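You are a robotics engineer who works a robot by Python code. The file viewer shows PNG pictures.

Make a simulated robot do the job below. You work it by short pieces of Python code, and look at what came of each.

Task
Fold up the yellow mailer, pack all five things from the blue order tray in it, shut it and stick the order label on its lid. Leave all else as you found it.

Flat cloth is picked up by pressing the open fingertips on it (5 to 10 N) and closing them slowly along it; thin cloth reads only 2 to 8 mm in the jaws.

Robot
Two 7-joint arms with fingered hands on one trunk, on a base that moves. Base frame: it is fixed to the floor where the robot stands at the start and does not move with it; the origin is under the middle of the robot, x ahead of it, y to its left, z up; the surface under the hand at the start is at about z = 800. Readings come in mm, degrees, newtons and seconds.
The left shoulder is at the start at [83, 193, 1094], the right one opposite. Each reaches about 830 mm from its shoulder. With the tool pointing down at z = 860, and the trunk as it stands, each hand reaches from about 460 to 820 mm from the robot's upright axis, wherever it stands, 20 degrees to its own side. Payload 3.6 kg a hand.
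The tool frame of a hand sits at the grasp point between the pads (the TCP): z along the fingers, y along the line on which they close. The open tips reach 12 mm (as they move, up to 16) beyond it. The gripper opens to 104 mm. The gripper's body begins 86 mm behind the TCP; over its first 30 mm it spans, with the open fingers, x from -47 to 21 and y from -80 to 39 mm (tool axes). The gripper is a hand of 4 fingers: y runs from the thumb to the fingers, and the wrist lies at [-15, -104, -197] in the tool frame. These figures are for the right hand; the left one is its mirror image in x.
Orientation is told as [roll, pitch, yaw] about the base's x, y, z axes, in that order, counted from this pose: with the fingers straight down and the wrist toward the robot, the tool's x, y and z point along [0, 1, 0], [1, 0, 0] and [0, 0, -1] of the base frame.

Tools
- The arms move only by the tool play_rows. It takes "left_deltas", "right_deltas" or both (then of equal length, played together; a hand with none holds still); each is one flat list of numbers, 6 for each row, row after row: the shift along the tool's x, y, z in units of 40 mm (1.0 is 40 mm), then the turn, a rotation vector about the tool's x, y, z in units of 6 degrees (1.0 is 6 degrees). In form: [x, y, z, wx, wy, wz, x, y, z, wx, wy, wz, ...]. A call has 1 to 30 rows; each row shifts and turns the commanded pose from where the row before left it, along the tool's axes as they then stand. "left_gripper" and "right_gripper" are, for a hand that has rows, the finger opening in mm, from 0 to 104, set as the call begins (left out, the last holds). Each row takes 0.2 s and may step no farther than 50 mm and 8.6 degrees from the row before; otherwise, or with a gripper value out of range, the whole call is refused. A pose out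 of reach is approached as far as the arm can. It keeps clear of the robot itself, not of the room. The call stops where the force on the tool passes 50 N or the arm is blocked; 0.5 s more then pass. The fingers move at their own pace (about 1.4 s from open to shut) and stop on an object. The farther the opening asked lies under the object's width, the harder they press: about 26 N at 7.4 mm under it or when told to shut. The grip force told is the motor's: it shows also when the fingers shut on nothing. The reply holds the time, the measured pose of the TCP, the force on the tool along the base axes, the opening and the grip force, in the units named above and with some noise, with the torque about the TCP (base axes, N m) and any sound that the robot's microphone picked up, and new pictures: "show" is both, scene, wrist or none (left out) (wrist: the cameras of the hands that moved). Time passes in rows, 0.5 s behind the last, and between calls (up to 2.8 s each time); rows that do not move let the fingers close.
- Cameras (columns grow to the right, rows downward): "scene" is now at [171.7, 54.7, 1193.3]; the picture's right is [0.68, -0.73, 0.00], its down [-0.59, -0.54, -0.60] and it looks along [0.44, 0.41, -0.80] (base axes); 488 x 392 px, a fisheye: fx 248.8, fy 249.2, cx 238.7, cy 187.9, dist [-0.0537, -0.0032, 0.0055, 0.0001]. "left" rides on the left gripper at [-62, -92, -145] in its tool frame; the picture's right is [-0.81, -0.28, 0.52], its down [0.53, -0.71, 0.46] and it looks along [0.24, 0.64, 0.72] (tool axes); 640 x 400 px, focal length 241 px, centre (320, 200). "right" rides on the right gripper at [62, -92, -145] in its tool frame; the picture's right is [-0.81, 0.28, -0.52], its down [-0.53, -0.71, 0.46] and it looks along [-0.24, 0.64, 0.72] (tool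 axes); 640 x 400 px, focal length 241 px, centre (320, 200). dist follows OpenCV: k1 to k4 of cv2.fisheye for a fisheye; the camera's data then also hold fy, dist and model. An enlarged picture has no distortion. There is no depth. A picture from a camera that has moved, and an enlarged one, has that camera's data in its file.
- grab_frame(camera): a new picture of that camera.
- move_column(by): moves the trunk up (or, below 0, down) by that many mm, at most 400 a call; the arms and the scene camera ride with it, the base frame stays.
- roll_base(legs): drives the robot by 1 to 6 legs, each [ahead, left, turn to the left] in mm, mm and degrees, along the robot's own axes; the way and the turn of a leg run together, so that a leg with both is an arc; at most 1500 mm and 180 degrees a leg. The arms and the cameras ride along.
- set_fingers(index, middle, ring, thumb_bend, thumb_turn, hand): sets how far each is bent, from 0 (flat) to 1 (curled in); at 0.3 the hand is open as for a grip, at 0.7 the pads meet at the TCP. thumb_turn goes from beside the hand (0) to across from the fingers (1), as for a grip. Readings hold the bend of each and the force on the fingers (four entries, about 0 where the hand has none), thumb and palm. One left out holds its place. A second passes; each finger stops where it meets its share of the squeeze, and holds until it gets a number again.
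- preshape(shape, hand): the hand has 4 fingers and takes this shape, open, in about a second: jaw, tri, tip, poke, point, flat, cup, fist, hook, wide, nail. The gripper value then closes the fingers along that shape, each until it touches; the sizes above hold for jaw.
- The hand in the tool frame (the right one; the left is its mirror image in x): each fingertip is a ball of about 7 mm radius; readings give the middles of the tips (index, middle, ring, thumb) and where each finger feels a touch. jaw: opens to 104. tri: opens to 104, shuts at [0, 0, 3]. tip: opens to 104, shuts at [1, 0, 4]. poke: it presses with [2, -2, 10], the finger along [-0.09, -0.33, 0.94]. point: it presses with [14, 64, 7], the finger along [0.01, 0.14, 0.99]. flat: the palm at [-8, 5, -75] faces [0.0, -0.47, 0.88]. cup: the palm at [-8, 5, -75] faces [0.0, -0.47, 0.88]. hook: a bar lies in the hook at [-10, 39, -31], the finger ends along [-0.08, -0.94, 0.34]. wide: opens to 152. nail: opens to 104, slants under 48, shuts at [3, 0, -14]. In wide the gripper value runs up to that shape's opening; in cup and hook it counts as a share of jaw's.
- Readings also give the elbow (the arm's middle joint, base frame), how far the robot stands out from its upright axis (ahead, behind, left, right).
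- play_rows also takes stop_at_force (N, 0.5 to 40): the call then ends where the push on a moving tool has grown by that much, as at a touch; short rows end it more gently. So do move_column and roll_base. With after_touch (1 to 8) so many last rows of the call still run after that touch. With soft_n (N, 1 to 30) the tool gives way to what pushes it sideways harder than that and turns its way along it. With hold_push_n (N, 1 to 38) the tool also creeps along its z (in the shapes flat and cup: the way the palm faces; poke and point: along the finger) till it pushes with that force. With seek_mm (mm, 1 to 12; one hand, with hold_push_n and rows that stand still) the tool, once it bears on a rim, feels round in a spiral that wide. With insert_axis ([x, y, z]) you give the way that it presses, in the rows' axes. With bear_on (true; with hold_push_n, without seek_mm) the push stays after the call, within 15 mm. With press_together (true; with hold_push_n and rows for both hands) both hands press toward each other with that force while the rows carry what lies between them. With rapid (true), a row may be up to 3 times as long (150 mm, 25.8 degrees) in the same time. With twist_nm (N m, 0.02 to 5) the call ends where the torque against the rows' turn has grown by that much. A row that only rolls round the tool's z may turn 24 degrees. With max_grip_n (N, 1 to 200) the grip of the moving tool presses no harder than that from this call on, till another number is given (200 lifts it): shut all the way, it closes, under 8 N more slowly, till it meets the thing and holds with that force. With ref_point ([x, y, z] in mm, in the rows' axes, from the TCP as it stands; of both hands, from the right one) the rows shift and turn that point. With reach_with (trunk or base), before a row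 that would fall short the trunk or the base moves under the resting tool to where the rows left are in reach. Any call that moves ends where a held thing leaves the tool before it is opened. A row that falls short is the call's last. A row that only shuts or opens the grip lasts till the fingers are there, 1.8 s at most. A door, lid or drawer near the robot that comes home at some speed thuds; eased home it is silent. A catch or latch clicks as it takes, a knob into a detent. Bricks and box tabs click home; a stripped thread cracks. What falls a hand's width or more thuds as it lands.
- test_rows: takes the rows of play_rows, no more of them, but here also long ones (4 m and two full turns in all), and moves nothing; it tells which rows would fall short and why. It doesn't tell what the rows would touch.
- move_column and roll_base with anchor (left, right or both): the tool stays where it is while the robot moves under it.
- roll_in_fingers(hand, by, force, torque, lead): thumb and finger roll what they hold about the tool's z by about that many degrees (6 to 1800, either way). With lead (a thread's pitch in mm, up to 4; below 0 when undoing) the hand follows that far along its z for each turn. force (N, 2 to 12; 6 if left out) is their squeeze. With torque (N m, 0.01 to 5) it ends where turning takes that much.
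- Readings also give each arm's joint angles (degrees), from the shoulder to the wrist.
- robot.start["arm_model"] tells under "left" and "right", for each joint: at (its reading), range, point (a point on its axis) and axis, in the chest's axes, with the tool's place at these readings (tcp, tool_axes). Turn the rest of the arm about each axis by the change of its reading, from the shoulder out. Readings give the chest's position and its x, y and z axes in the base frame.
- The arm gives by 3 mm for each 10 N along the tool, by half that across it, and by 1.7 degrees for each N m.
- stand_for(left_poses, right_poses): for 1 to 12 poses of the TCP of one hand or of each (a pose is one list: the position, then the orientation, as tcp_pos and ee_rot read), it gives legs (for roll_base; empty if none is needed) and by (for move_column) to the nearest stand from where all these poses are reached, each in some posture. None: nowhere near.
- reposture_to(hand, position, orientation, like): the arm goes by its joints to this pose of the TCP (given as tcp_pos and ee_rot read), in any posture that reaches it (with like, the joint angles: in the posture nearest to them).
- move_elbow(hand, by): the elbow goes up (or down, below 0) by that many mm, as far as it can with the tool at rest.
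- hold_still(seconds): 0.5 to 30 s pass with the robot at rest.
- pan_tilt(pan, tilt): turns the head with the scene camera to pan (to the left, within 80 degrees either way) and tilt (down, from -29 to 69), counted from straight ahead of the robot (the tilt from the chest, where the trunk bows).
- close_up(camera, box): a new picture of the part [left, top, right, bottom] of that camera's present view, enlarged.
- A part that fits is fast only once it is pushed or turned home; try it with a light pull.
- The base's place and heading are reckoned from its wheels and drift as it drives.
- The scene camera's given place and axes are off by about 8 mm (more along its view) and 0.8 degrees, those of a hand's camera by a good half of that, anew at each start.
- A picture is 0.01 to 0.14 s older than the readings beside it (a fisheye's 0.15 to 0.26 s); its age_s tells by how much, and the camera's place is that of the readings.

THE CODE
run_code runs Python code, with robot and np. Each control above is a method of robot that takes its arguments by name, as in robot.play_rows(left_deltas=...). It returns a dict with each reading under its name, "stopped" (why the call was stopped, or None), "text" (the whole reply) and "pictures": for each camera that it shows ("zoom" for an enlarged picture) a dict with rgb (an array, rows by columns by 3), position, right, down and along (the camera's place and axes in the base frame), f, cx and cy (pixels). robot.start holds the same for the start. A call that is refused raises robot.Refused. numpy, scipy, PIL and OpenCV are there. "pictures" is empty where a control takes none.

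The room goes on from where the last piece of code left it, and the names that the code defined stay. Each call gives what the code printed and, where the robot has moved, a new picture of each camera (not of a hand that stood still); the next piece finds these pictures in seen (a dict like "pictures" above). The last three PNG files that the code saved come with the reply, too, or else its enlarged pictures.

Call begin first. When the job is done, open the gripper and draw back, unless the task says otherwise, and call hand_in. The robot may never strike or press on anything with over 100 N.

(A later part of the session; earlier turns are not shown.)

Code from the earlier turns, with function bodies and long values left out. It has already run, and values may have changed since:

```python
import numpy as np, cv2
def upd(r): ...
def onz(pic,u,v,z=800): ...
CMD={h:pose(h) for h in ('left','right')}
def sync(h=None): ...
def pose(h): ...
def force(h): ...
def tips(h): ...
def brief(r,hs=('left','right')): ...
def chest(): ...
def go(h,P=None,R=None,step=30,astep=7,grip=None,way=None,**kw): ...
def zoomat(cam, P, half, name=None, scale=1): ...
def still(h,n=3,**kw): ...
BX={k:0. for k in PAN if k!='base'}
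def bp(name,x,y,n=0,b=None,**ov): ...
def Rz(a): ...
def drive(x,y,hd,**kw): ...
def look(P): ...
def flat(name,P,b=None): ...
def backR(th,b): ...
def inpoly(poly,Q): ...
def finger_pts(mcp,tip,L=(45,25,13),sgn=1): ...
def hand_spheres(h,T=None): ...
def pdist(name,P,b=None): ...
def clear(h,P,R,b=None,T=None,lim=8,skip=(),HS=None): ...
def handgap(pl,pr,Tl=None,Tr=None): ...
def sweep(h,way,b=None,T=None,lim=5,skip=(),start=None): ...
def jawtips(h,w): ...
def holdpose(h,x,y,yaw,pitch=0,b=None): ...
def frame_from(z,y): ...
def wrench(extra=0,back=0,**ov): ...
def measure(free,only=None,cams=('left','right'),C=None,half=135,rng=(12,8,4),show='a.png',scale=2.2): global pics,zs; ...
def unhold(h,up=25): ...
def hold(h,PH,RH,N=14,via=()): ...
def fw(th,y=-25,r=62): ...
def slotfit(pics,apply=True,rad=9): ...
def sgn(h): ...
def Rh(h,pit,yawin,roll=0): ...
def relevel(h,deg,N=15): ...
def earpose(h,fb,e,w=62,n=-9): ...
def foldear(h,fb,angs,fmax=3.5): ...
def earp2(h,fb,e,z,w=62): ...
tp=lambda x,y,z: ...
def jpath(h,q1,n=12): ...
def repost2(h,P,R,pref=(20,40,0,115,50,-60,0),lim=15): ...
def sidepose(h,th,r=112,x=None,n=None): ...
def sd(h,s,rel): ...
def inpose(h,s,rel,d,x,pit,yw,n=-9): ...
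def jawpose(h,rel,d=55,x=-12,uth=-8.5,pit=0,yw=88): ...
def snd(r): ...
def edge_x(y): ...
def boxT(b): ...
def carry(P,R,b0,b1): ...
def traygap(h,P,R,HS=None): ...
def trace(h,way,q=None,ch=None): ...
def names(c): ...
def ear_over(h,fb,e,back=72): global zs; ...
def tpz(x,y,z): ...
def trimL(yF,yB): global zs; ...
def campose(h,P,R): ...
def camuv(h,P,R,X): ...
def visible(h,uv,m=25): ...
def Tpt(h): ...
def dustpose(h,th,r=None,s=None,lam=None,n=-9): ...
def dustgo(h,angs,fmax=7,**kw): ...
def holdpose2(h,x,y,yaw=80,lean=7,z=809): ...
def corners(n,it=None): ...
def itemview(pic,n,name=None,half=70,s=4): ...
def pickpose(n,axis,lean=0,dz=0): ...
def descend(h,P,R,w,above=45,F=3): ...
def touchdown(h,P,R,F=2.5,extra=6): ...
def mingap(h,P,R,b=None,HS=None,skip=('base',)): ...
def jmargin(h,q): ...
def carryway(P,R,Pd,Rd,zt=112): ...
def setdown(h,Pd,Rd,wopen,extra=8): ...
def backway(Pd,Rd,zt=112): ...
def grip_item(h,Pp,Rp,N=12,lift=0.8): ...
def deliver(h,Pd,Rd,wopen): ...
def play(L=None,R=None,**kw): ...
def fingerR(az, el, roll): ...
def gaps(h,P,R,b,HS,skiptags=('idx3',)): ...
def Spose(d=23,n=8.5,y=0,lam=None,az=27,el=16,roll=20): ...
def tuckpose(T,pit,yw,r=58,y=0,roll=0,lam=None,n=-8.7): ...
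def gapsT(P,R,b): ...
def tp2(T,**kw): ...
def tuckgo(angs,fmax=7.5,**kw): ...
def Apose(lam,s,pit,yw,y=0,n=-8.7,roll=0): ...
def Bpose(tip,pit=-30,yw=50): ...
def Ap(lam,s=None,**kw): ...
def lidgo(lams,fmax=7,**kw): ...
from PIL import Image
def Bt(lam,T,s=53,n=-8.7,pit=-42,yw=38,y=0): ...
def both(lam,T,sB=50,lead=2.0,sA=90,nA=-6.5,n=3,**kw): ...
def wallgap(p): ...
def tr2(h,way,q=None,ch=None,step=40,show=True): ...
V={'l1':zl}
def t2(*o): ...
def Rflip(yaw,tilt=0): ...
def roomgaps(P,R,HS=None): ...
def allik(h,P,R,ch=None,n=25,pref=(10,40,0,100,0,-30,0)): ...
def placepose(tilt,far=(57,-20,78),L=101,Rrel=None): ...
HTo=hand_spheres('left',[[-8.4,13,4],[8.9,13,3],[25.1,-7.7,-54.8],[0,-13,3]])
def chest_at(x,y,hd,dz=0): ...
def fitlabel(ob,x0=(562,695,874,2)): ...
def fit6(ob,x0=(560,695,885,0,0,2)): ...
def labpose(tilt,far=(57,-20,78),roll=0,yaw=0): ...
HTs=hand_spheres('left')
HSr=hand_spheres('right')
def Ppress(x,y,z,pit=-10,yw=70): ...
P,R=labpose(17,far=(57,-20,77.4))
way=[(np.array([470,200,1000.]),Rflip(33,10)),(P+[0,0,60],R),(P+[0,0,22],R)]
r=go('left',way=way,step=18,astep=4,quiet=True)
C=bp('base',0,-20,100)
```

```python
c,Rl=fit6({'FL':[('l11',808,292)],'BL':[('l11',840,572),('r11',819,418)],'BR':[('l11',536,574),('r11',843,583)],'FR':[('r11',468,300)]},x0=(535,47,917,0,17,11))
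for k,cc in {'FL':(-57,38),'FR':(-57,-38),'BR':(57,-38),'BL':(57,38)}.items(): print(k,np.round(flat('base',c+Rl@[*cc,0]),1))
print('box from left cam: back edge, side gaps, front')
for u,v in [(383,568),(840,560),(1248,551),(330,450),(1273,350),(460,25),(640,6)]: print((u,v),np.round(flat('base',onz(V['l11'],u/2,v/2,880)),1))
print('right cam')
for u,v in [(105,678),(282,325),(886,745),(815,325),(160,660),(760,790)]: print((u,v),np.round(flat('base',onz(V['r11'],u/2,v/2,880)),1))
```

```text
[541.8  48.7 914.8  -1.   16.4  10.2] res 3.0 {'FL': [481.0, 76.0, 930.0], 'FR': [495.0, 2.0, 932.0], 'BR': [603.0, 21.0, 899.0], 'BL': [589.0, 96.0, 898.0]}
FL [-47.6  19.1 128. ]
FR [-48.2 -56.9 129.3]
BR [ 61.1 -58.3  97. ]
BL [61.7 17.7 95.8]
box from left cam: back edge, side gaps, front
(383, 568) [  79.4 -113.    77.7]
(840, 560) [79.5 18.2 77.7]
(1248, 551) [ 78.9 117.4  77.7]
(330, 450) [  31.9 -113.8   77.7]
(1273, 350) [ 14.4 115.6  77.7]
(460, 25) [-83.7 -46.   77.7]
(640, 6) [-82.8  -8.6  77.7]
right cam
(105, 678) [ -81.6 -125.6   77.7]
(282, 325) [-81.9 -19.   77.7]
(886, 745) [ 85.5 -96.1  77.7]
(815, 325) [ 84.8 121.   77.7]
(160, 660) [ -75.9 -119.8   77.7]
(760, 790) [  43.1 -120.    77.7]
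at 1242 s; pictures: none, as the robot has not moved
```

```python
M=Rz(BX['yaw']); p,Rm=pose('left'); LT=(Rm.T@(c-p),Rm.T@Rl)
P,R=labpose(16,far=(56,-18.5,77.2))
print(np.round(P-p,1),clear('left',P,R,HS=HTs,lim=15),'|',clear('left',P,R,HS=HTo,lim=15))
r=go('left',way=[(P+[0,0,8],R)],step=5,quiet=True)
r=go('left',way=[(P,R)],step=2,quiet=True,stop_at_force=3); brief(r,('left',)); print(np.round(pose('left')[0]-P,1))
print(handgap(CMD['left'],Ppress(48,-19,86,-10,68)))
r=go('right',way=[Ppress(48,-19,112,-10,68),Ppress(48,-19,96,-10,68)],step=12,quiet=True); print(np.round(flat('base',tips('right')[0]),1))
C=bp('base',0,-20,90)
V['l12']=zoomat('left',C,95,'a.png',2); V['r12']=zoomat('right',C,130,'c.png',2)
```

```text
[ -5.6  -0.7 -20. ] F/idx1 14, F/idx2 14 | F/idx2 7, F/idx1 7, lid/idx2 11, lid/idx3 11, T/idx2 12, F/idx3 15, lid/idx1 15
L p=[488.5  37.3 913.4] rpy=[  17.9   61.6 -127.7] F=[-0.5 -0.3 -0.4] T=[-0.0, -0.04, -0.02] w=0.1 gf=7.9 ff=[4.9, 2.8, 0.0, 0.0, 7.6, 0.0] q=[  35   28  -44  111   15  -90 -107]
  >> left_touch: [[-7.9, -1.9, 1.5], [9.3, 2.6, 5.3], -, [-2.1, 0.3, 3.8]]
  >> left joints allow a turn about the tool's z of: [60.0, -140.0]
  >> stops so far: 1
[-0.3 -0.6 -0.6]
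(59, 'mid3', 'th2')
[ 49.2 -19.5  94.8]
at 1246 s; pictures: scene, right, left, a.png, c.png
```

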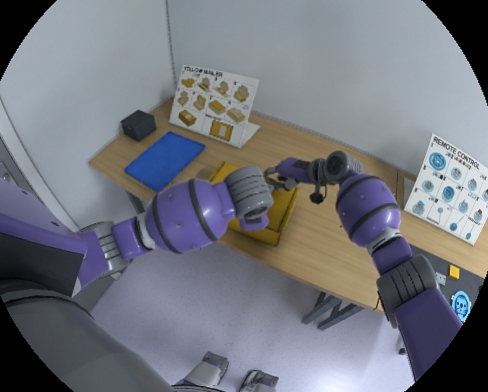

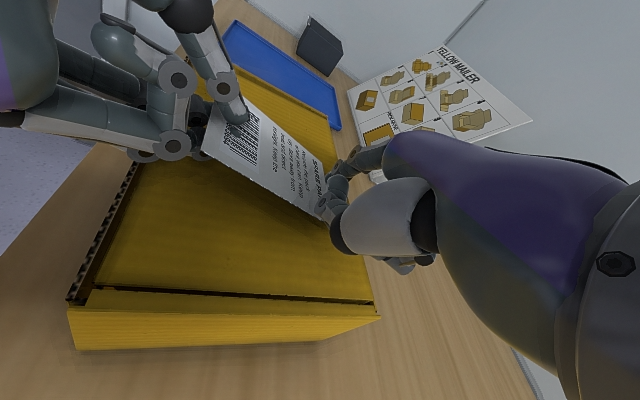

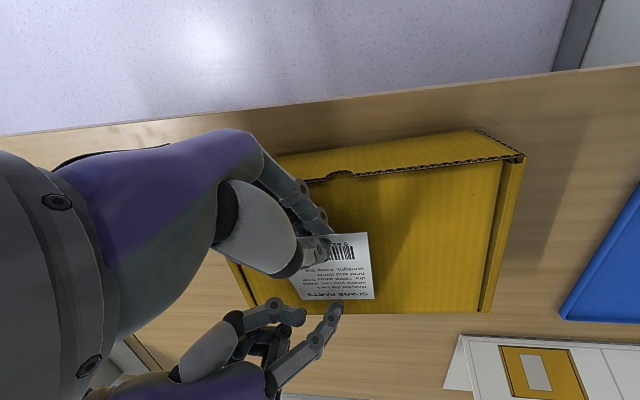

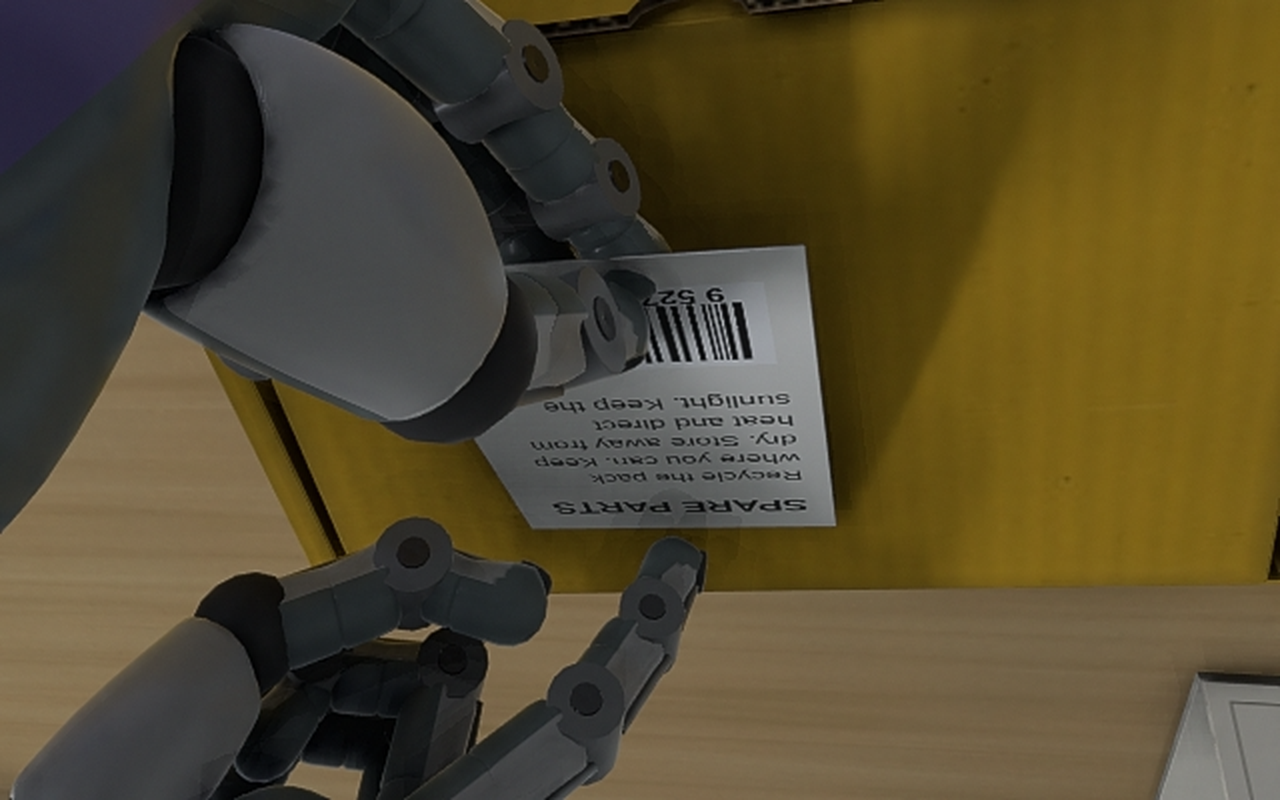

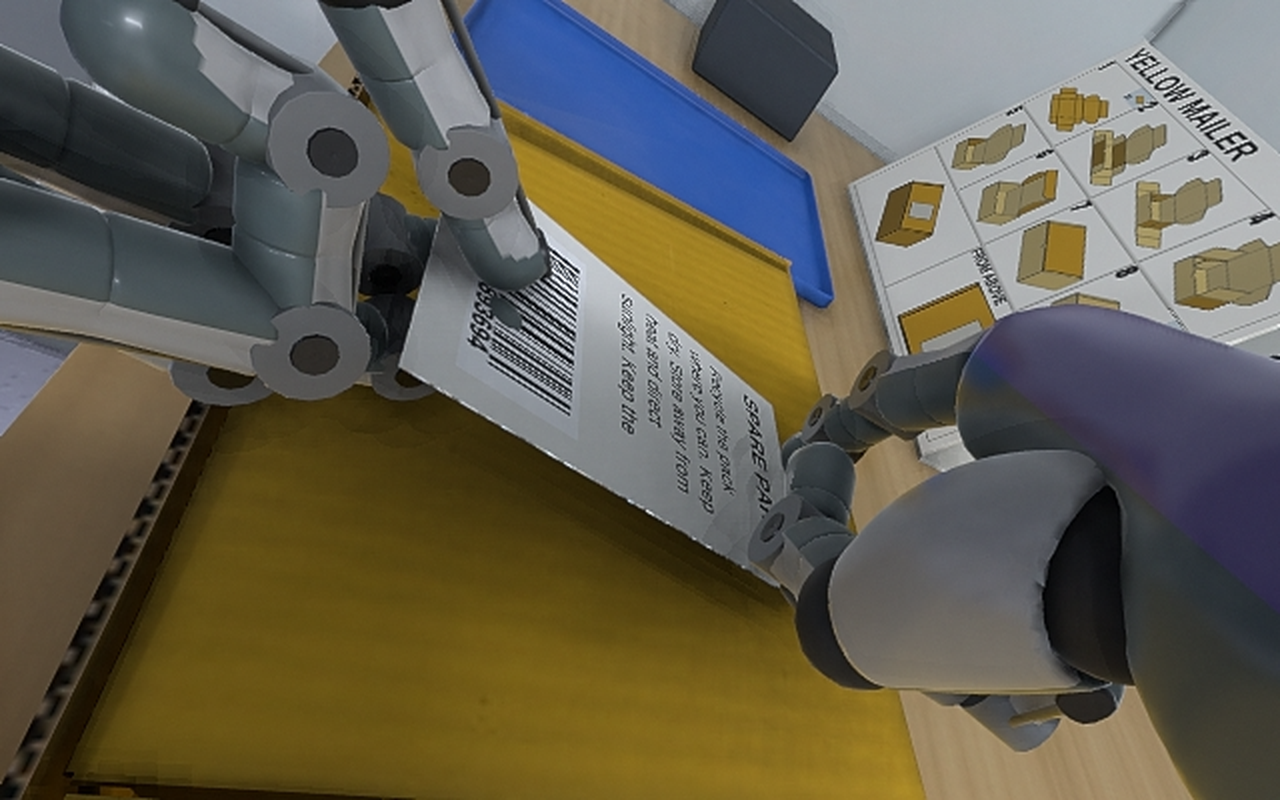

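```python
r=go('right',way=[Ppress(45,-19,93,-10,68)],step=3,quiet=True)
r=go('right',way=[Ppress(45,-19,83,-10,68)],step=1.5,quiet=True,stop_at_force=1.5,low=True); print(r['stopped'],np.round(flat('base',tips('right')[0]),1),r['right_finger forces'],force('right'))
r=upd(robot.play_rows(right_deltas=[0]*6*6,hold_push_n=3,bear_on=True)); sync('right'); print(r['stopped'],np.round(flat('base',tips('right')[0]),1),r['right_finger forces'],force('right'),'| L',r['left_finger forces'],r['left_fingertips'])
V['l13']=zoomat('left',C,95,'a.png',2); V['r13']=zoomat('right',C,130,'c.png',2)
```

```text
stopped in row 7 (right hand): the force on the tool changed by as much as was asked; the commanded pose now lies on the row's line, as far along as the tool got [ 44.5 -19.   87. ] [1.7, 0.0, 0.1, 0.1, 0.0, 0.0] [ 0.9 -0.9  1.5]
None [ 45.7 -17.5  86.5] [1.6, 0.0, 0.0, 0.0, 0.0, 0.1] [ 0.3 -0.1  1.9] | L [4.9, 2.7, 0.0, 0.0, 7.5, 0.0] [[-8.2, 3.2, 3.2], [8.1, 7.3, 5.7], [25.1, -5.8, -66.0], [-0.4, -6.7, 1.7]]
at 1251 s; pictures: scene, right, a.png, c.png
```

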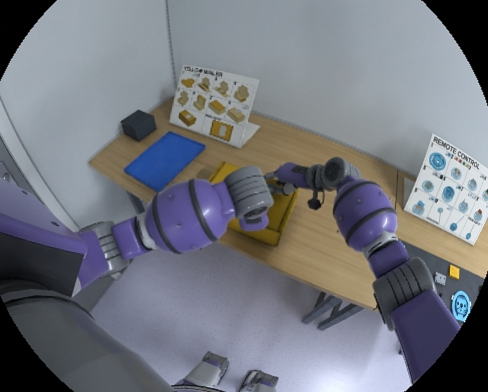

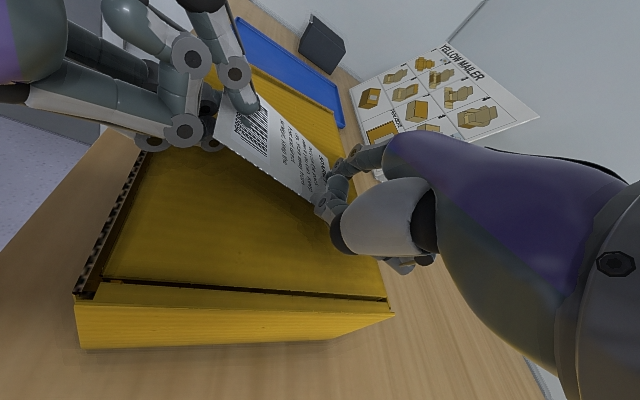

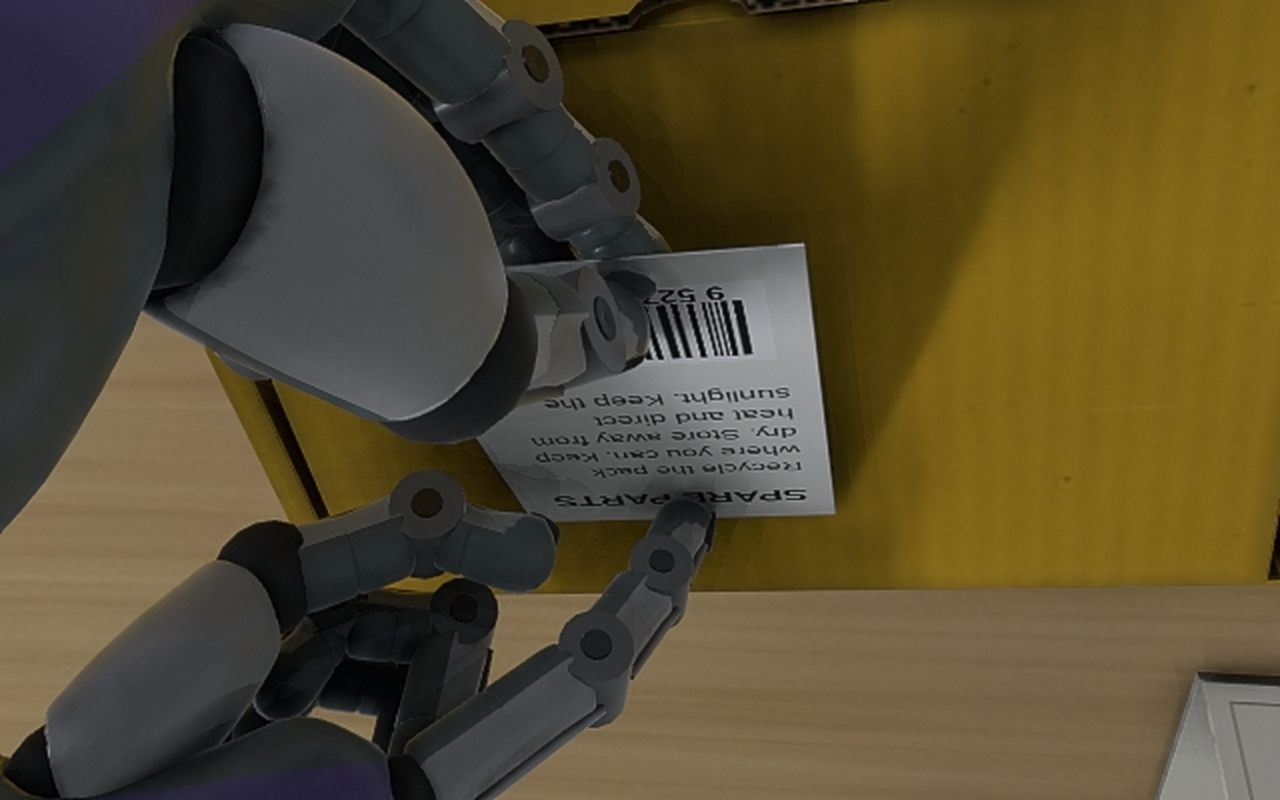

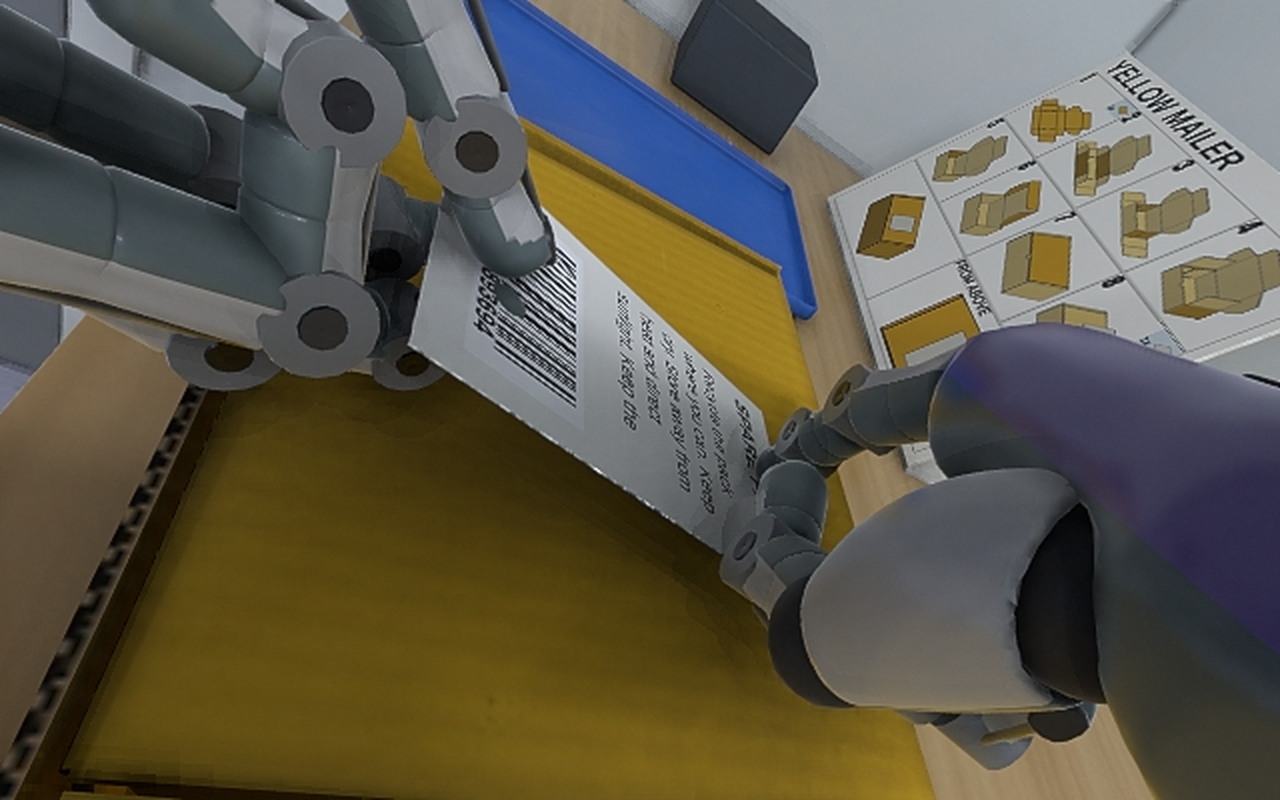

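```python
P1,R1=CMD['left']
r=go('left',way=[(P1+[0,0,-2],R1)],step=1,quiet=True)
r=still('left',6,grip=9,quiet=True); print(r['left_grip_width'],r['left_finger forces'],'| R',r['right_finger forces'],np.round(flat('base',tips('right')[0]),1)); print(np.round([flat('base',t) for t in tips('left')]))
V['l14']=zoomat('left',C,95,'b.png',2)
for dx in (8,14,20,26,34):
    r=go('left',way=[(P1+M@[-dx,0,-2],R1)],step=2,quiet=True); print(dx,r['left_finger forces'],force('left'),'| R',r['right_finger forces'],np.round(flat('base',tips('right')[0]),1))
V['l15']=zoomat('left',C,110,'a.png',2); V['r15']=zoomat('right',C,130,'c.png',2)
```

```text
6.8 [0.2, 0.0, 0.0, 0.0, 0.0, 0.1] | R [3.6, 0.1, 0.0, 0.0, 0.0, 0.0] [ 45.8 -18.8  83.2]
[[-51. -14.  98.]
 [-43. -29.  96.]
 [-88. -62. 148.]
 [-41. -17. 117.]]
8 [0.4, 0.0, 0.1, 0.0, 0.0, 0.1] [ 0.4 -0.  -0.8] | R [4.0, 0.0, 0.0, 0.0, 0.0, 0.1] [ 45.  -18.9  86.4]
14 [0.0, 0.3, 0.0, 0.1, 0.0, 0.0] [-0.   0.9  0. ] | R [3.1, 0.1, 0.1, 0.0, 0.1, 0.0] [ 44.  -18.5  85.7]
20 [0.0, 0.1, 0.0, 0.0, 0.0, 0.0] [-0.2 -0.5  0.1] | R [2.3, 0.0, 0.0, 0.1, 0.0, 0.1] [ 45.9 -18.   85.4]
26 [0.0, 0.1, 0.1, 0.1, 0.1, 0.0] [ 0.1  0.1 -0.5] | R [2.5, 0.0, 0.0, 0.0, 0.0, 0.1] [ 45.7 -17.7  84.8]
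34 [0.0, 0.0, 0.1, 0.0, 0.1, 0.0] [-0.1 -0.9 -0.6] | R [2.1, 0.0, 0.0, 0.1, 0.0, 0.0] [ 46.3 -17.   82.2]
at 1260 s; pictures: scene, right, left, b.png, a.png, c.png
```

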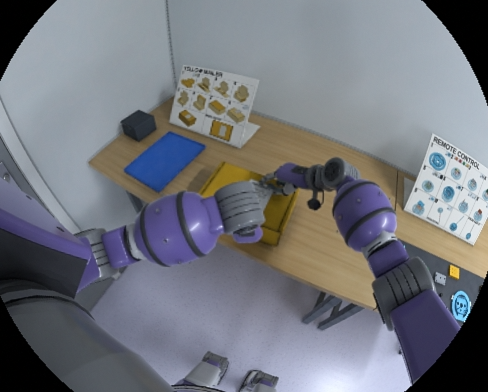

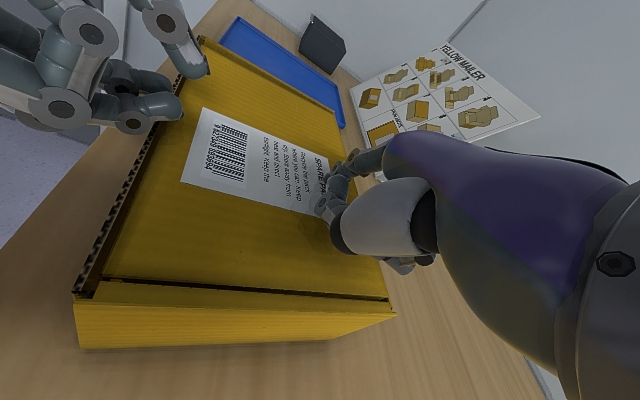

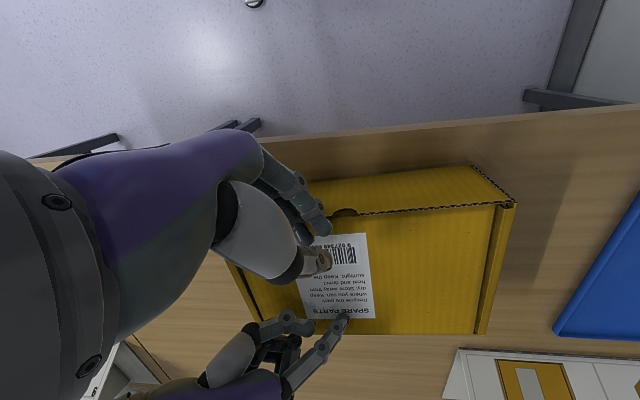

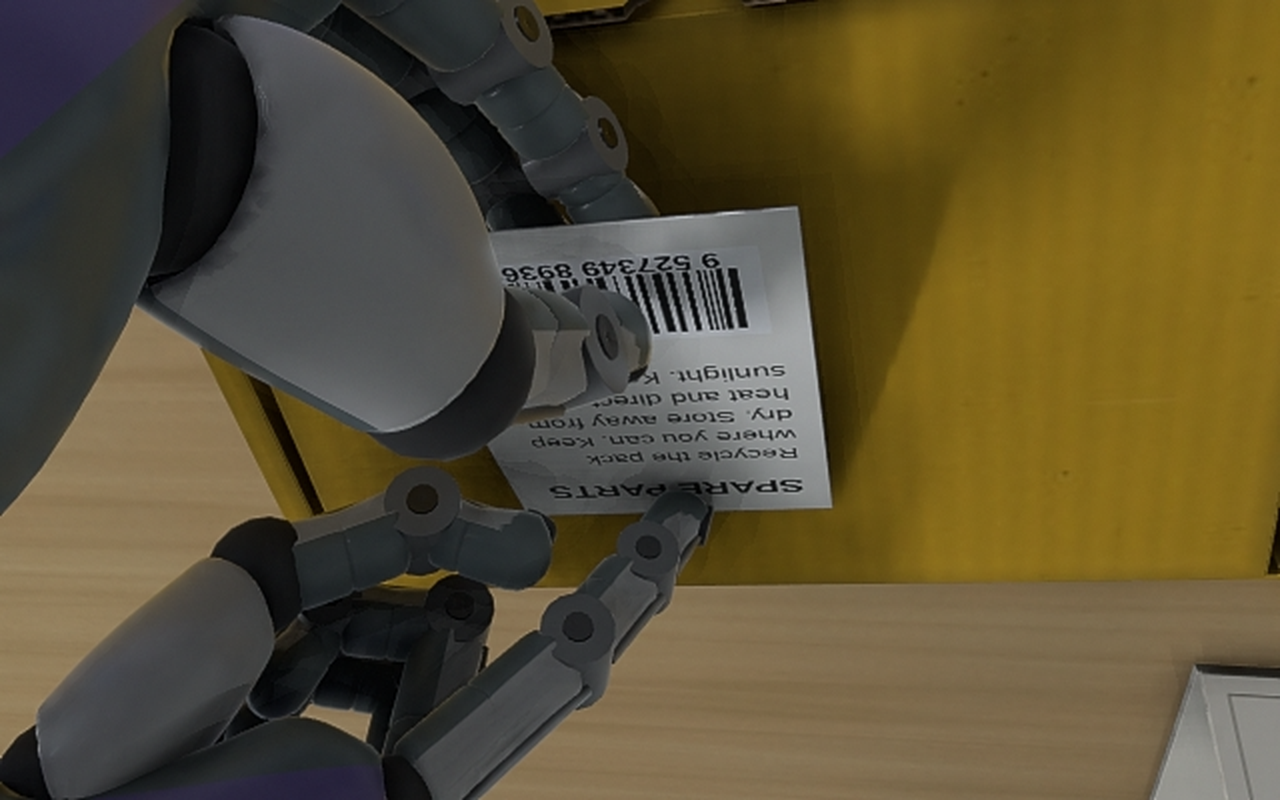

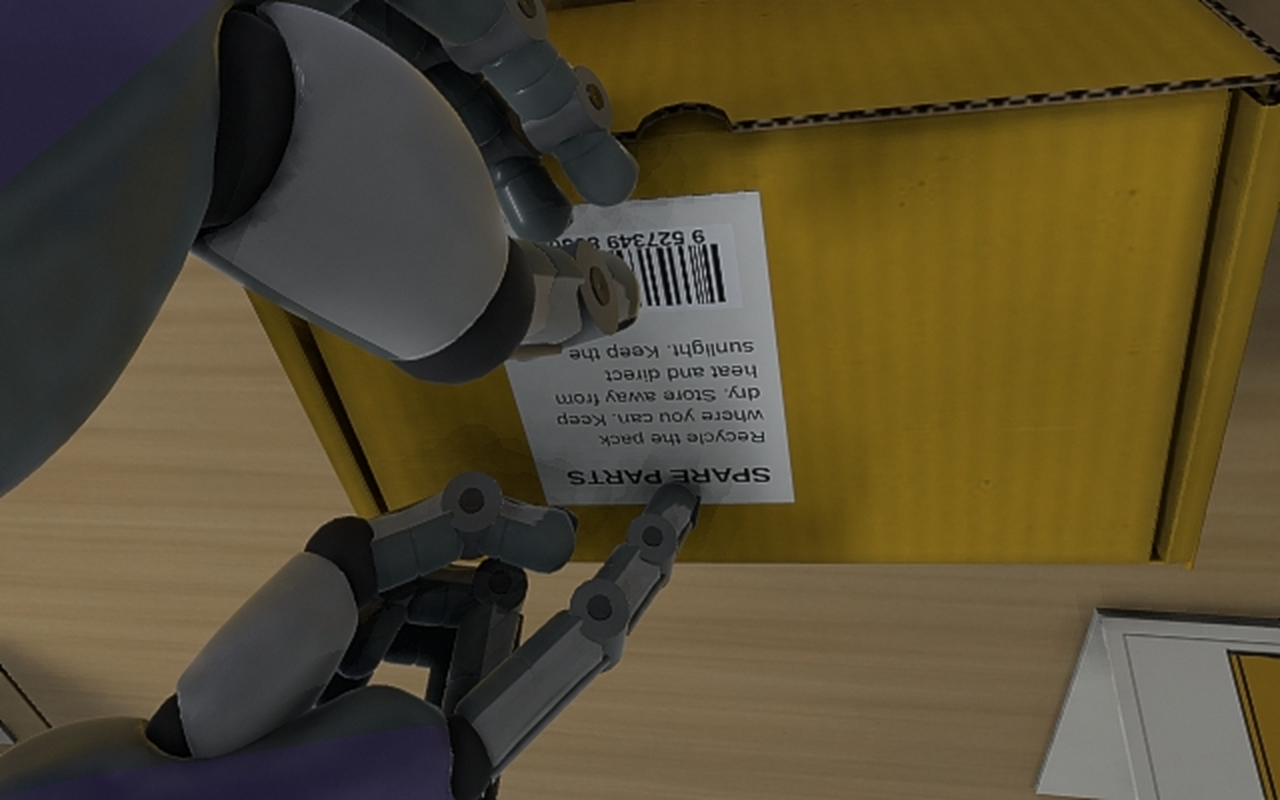

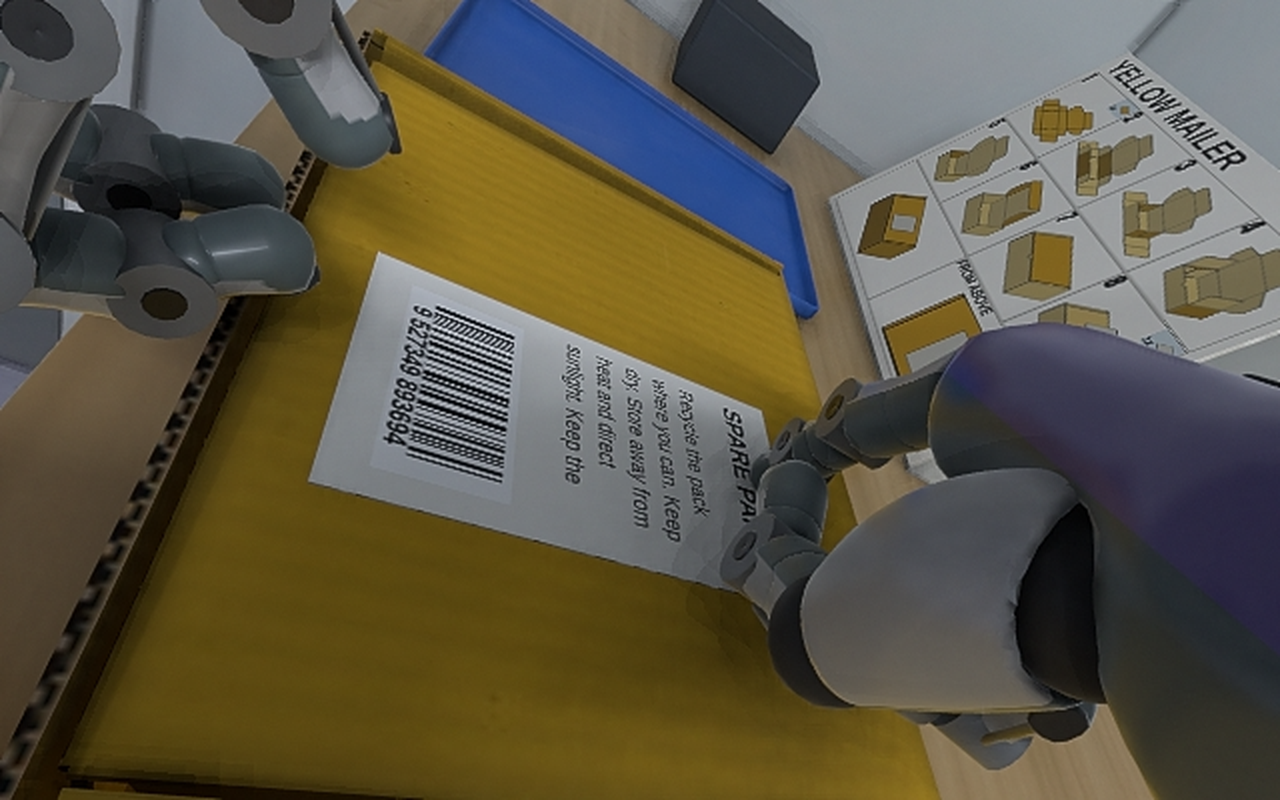

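```python
way=[(CMD['left'][0]+M@[-10,15,35],CMD['left'][1]),(np.array([450,260,1010.]),Rflip(25,15))]
tr2('left',way)
r=go('left',way=way,step=22,astep=5,quiet=True)
def lidz(x): return 84.5+(x-48)*0.042
def presspt(x,y,F=6,pit=-8,yw=58,n=6):
    r=go('right',way=[Ppress(x,y,lidz(x)+9,pit,yw)],step=14,quiet=True,low=True)
    r=go('right',way=[Ppress(x,y,lidz(x)-6,pit,yw)],step=2,quiet=True,stop_at_force=2.5,low=True)
    r=upd(robot.play_rows(right_deltas=[0]*6*n,hold_push_n=F)); sync('right')
    print((x,y),np.round(flat('base',tips('right')[0]),1),r['right_finger forces'],force('right'),r.get('heard'),r['stopped'])
    r=go('right',CMD['right'][0]+[0,0,12],step=6,quiet=True,low=True)
r=upd(robot.play_rows(right_deltas=[0]*6*8,hold_push_n=6)); sync('right'); print(r['right_finger forces'],force('right'),r.get('heard'))
r=go('right',CMD['right'][0]+[0,0,12],step=6,quiet=True,low=True)
presspt(0,-19,n=9)
zs=zoomat('scene',bp('base',0,0,80),55,'a.png',2.2)
```

```text
[ 450.  260. 1010.] [  23.   68.  -25.  118.   35.  -65. -126.] err 0.0 elbow [  32.  262. 1175.] wrist [ 308.  177. 1162.] min wallgap 441
[5.5, 0.1, 0.1, 0.0, 0.0, 0.0] [-0.4 -1.5  5.4] None
  (resync right by 3.6 mm 0.7 deg)
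(0, -19) [ -1.  -17.3  81.3] [5.7, 0.1, 0.1, 0.0, 0.0, 0.0] [-0.7 -0.2  6.3] None None
  (resync right by 3.5 mm 0.6 deg)
at 1273 s; pictures: scene, right, left, a.png
```

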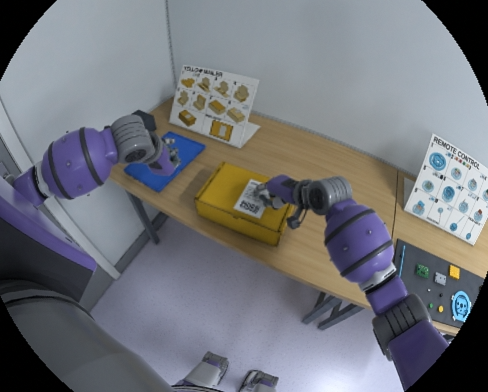

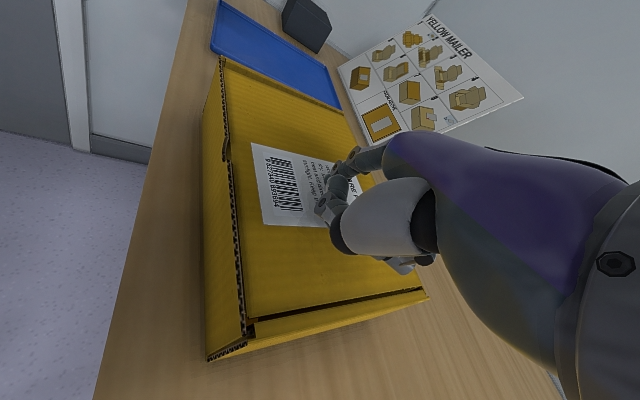

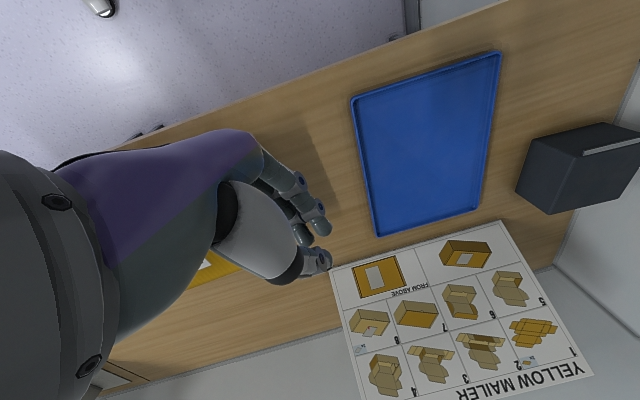

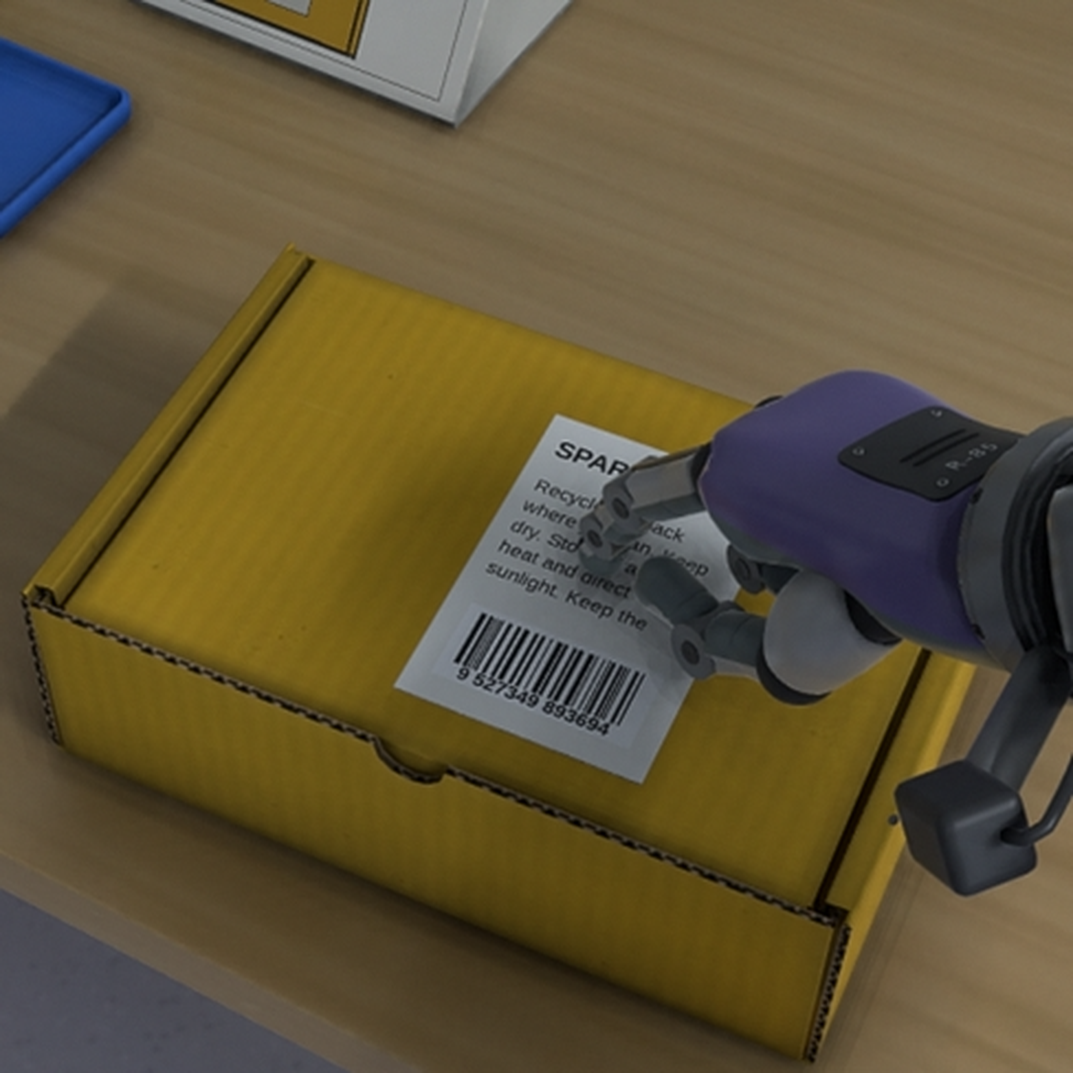

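```python
for x,y in [(0,7),(-43,7),(-43,-19),(-43,-45),(0,-45),(43,-45),(43,7)]:
    presspt(x,y,F=6.5,n=7)
r=go('right',way=[Ppress(30,-60,130,-10,58),Ppress(20,-140,150,-15,58)],step=20,quiet=True)
zs=zoomat('scene',bp('base',0,0,80),55,'a.png',2.2)
zr=zoomat('right',bp('base',0,0,80),130,'b.png',2)
```

```text
(0, 7) [ 0.3  7.8 81.2] [6.1, 0.0, 0.0, 0.1, 0.0, 0.1] [-0.2 -2.3  5.7] None None
  (resync right by 4.9 mm 0.8 deg)
(-43, 7) [-42.2   7.5  79.9] [4.7, 0.2, 0.0, 0.0, 0.0, 0.1] [-0.8 -0.3  4.3] None None
(-43, -19) [-43.5 -17.5  80.1] [5.8, 0.0, 0.0, 0.0, 0.1, 0.0] [-0.9 -2.2  5.6] None None
  (resync right by 3.6 mm 0.7 deg)
(-43, -45) [-41.5 -42.8  79.8] [6.0, 0.1, 0.0, 0.0, 0.0, 0.0] [-0.6 -2.   6. ] None None
  (resync right by 4.3 mm 0.7 deg)
(0, -45) [ -2.8 -45.6  80.7] [6.1, 0.1, 0.0, 0.0, 0.1, 0.1] [-0.5 -1.2  6.3] None None
(43, -45) [ 44.4 -43.   82.7] [5.0, 0.0, 0.0, 0.1, 0.1, 0.0] [-0.1  0.6  5.7] None None
  (resync right by 3.2 mm 0.7 deg)
(43, 7) [41.6  7.7 82.9] [7.1, 0.0, 0.0, 0.0, 0.1, 0.0] [-0.2 -1.5  7.3] None None
  (resync right by 4.4 mm 1.2 deg)
  (resync right by 2.6 mm 0.4 deg)
at 1316 s; pictures: scene, right, a.png, b.png
```

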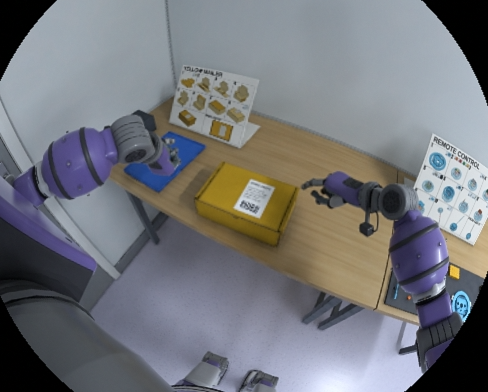

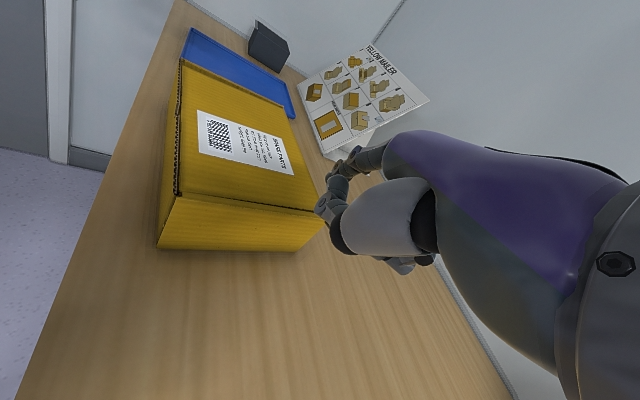

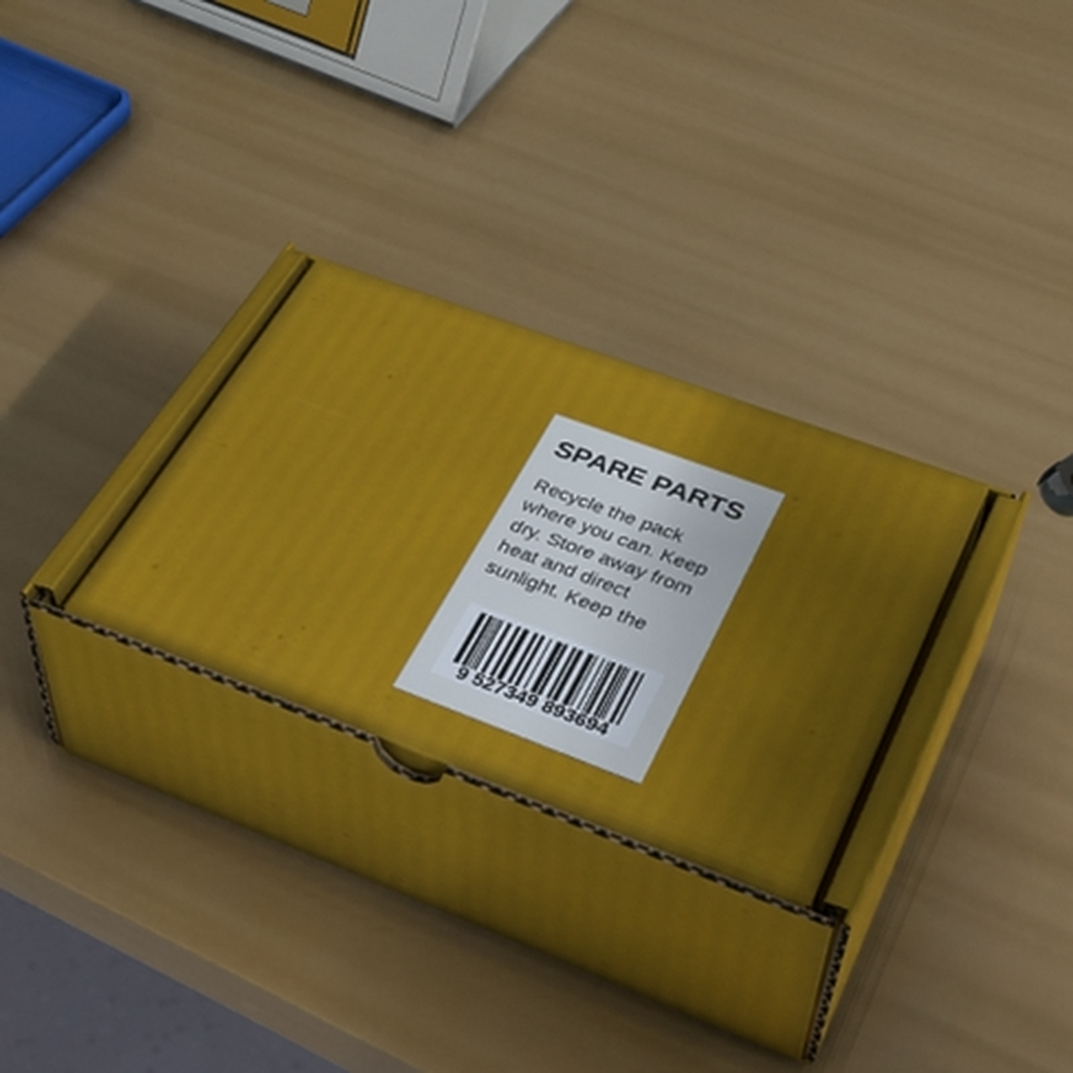

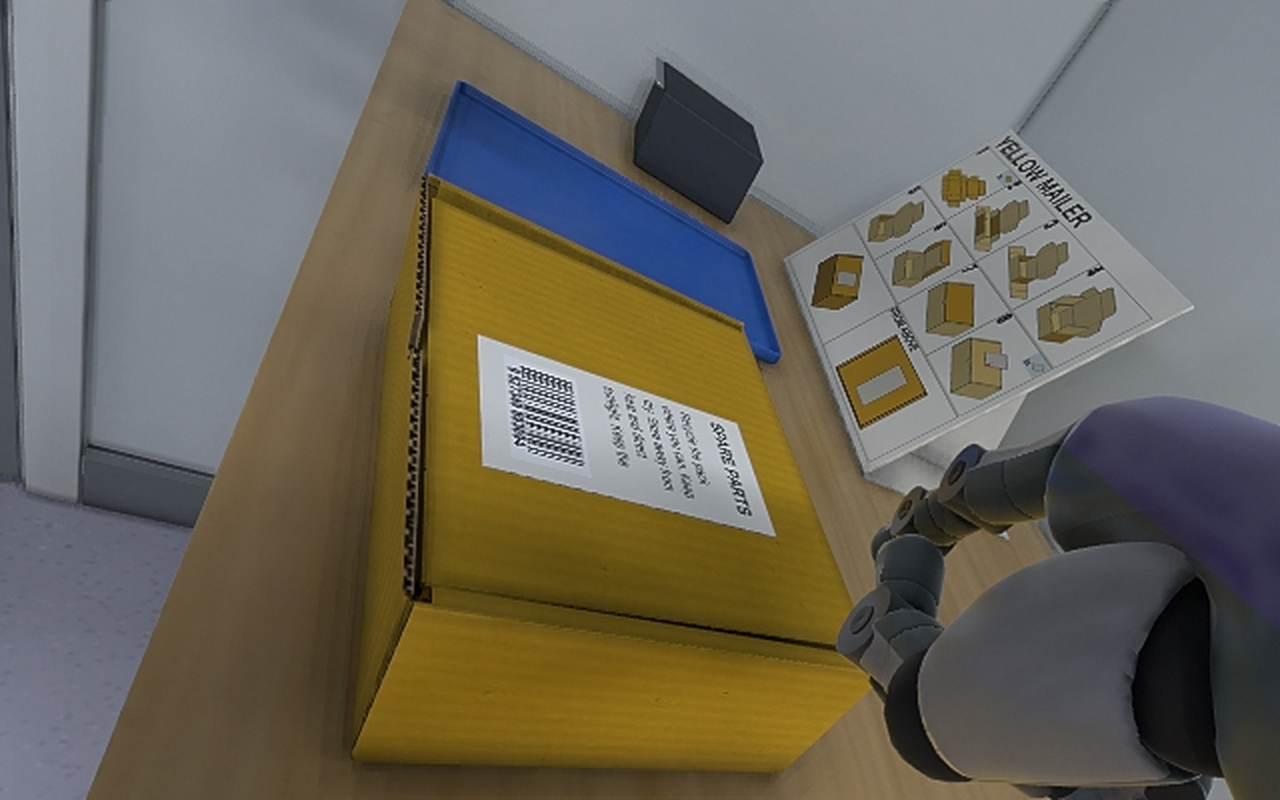

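```python
z0=zs
r=go('right',way=[Ppress(10,-60,125,-8,58),Ppress(0,-25,lidz(0)+9,-8,58)],step=18,quiet=True,low=True)
r=go('right',way=[Ppress(0,-25,lidz(0)-5,-8,58)],step=1.5,quiet=True,stop_at_force=1.5,low=True); sync('right'); print(np.round(flat('base',tips('right')[0]),1),r['right_finger forces'],force('right'))
p,Rm=pose('right'); d=Rm.T@(M@[0,1.2,0])/40
for k in range(2):
    r=upd(robot.play_rows(right_deltas=(list(map(float,d))+[0,0,0])*4,hold_push_n=2)); sync('right'); print(np.round(flat('base',tips('right')[0]),1),r['right_finger forces'],force('right'))
r=go('right',CMD['right'][0]+[0,0,14],step=6,quiet=True,low=True)
r=go('right',way=[Ppress(30,-60,130,-10,58),Ppress(20,-140,150,-15,58)],step=20,quiet=True)
zs=zoomat('scene',bp('base',0,0,80),55,'a.png',2.2)
def bl(a,b):
    im=np.dstack([a['rgb'].mean(2)/a['rgb'].mean(),b['rgb'].mean(2)/b['rgb'].mean(),b['rgb'].mean(2)/b['rgb'].mean()])*110
    return Image.fromarray(np.clip(im,0,255).astype(np.uint8)).resize((1073,1073),Image.BICUBIC)
bl(z0,zs).save('b.png')
```

```text
(resync right by 3.1 mm 0.6 deg)
[  0.1 -23.2  82.6] [1.6, 0.0, 0.0, 0.1, 0.0, 0.0] [0.3 0.1 1.2]
[ -0.4 -19.7  81.7] [2.0, 0.1, 0.0, 0.0, 0.0, 0.1] [ 0.4 -1.4  1.4]
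[ -0.2 -15.6  81.8] [2.2, 0.0, 0.0, 0.0, 0.1, 0.0] [ 0.7 -1.7  1.7]
at 1327 s; pictures: scene, a.png, b.png
```

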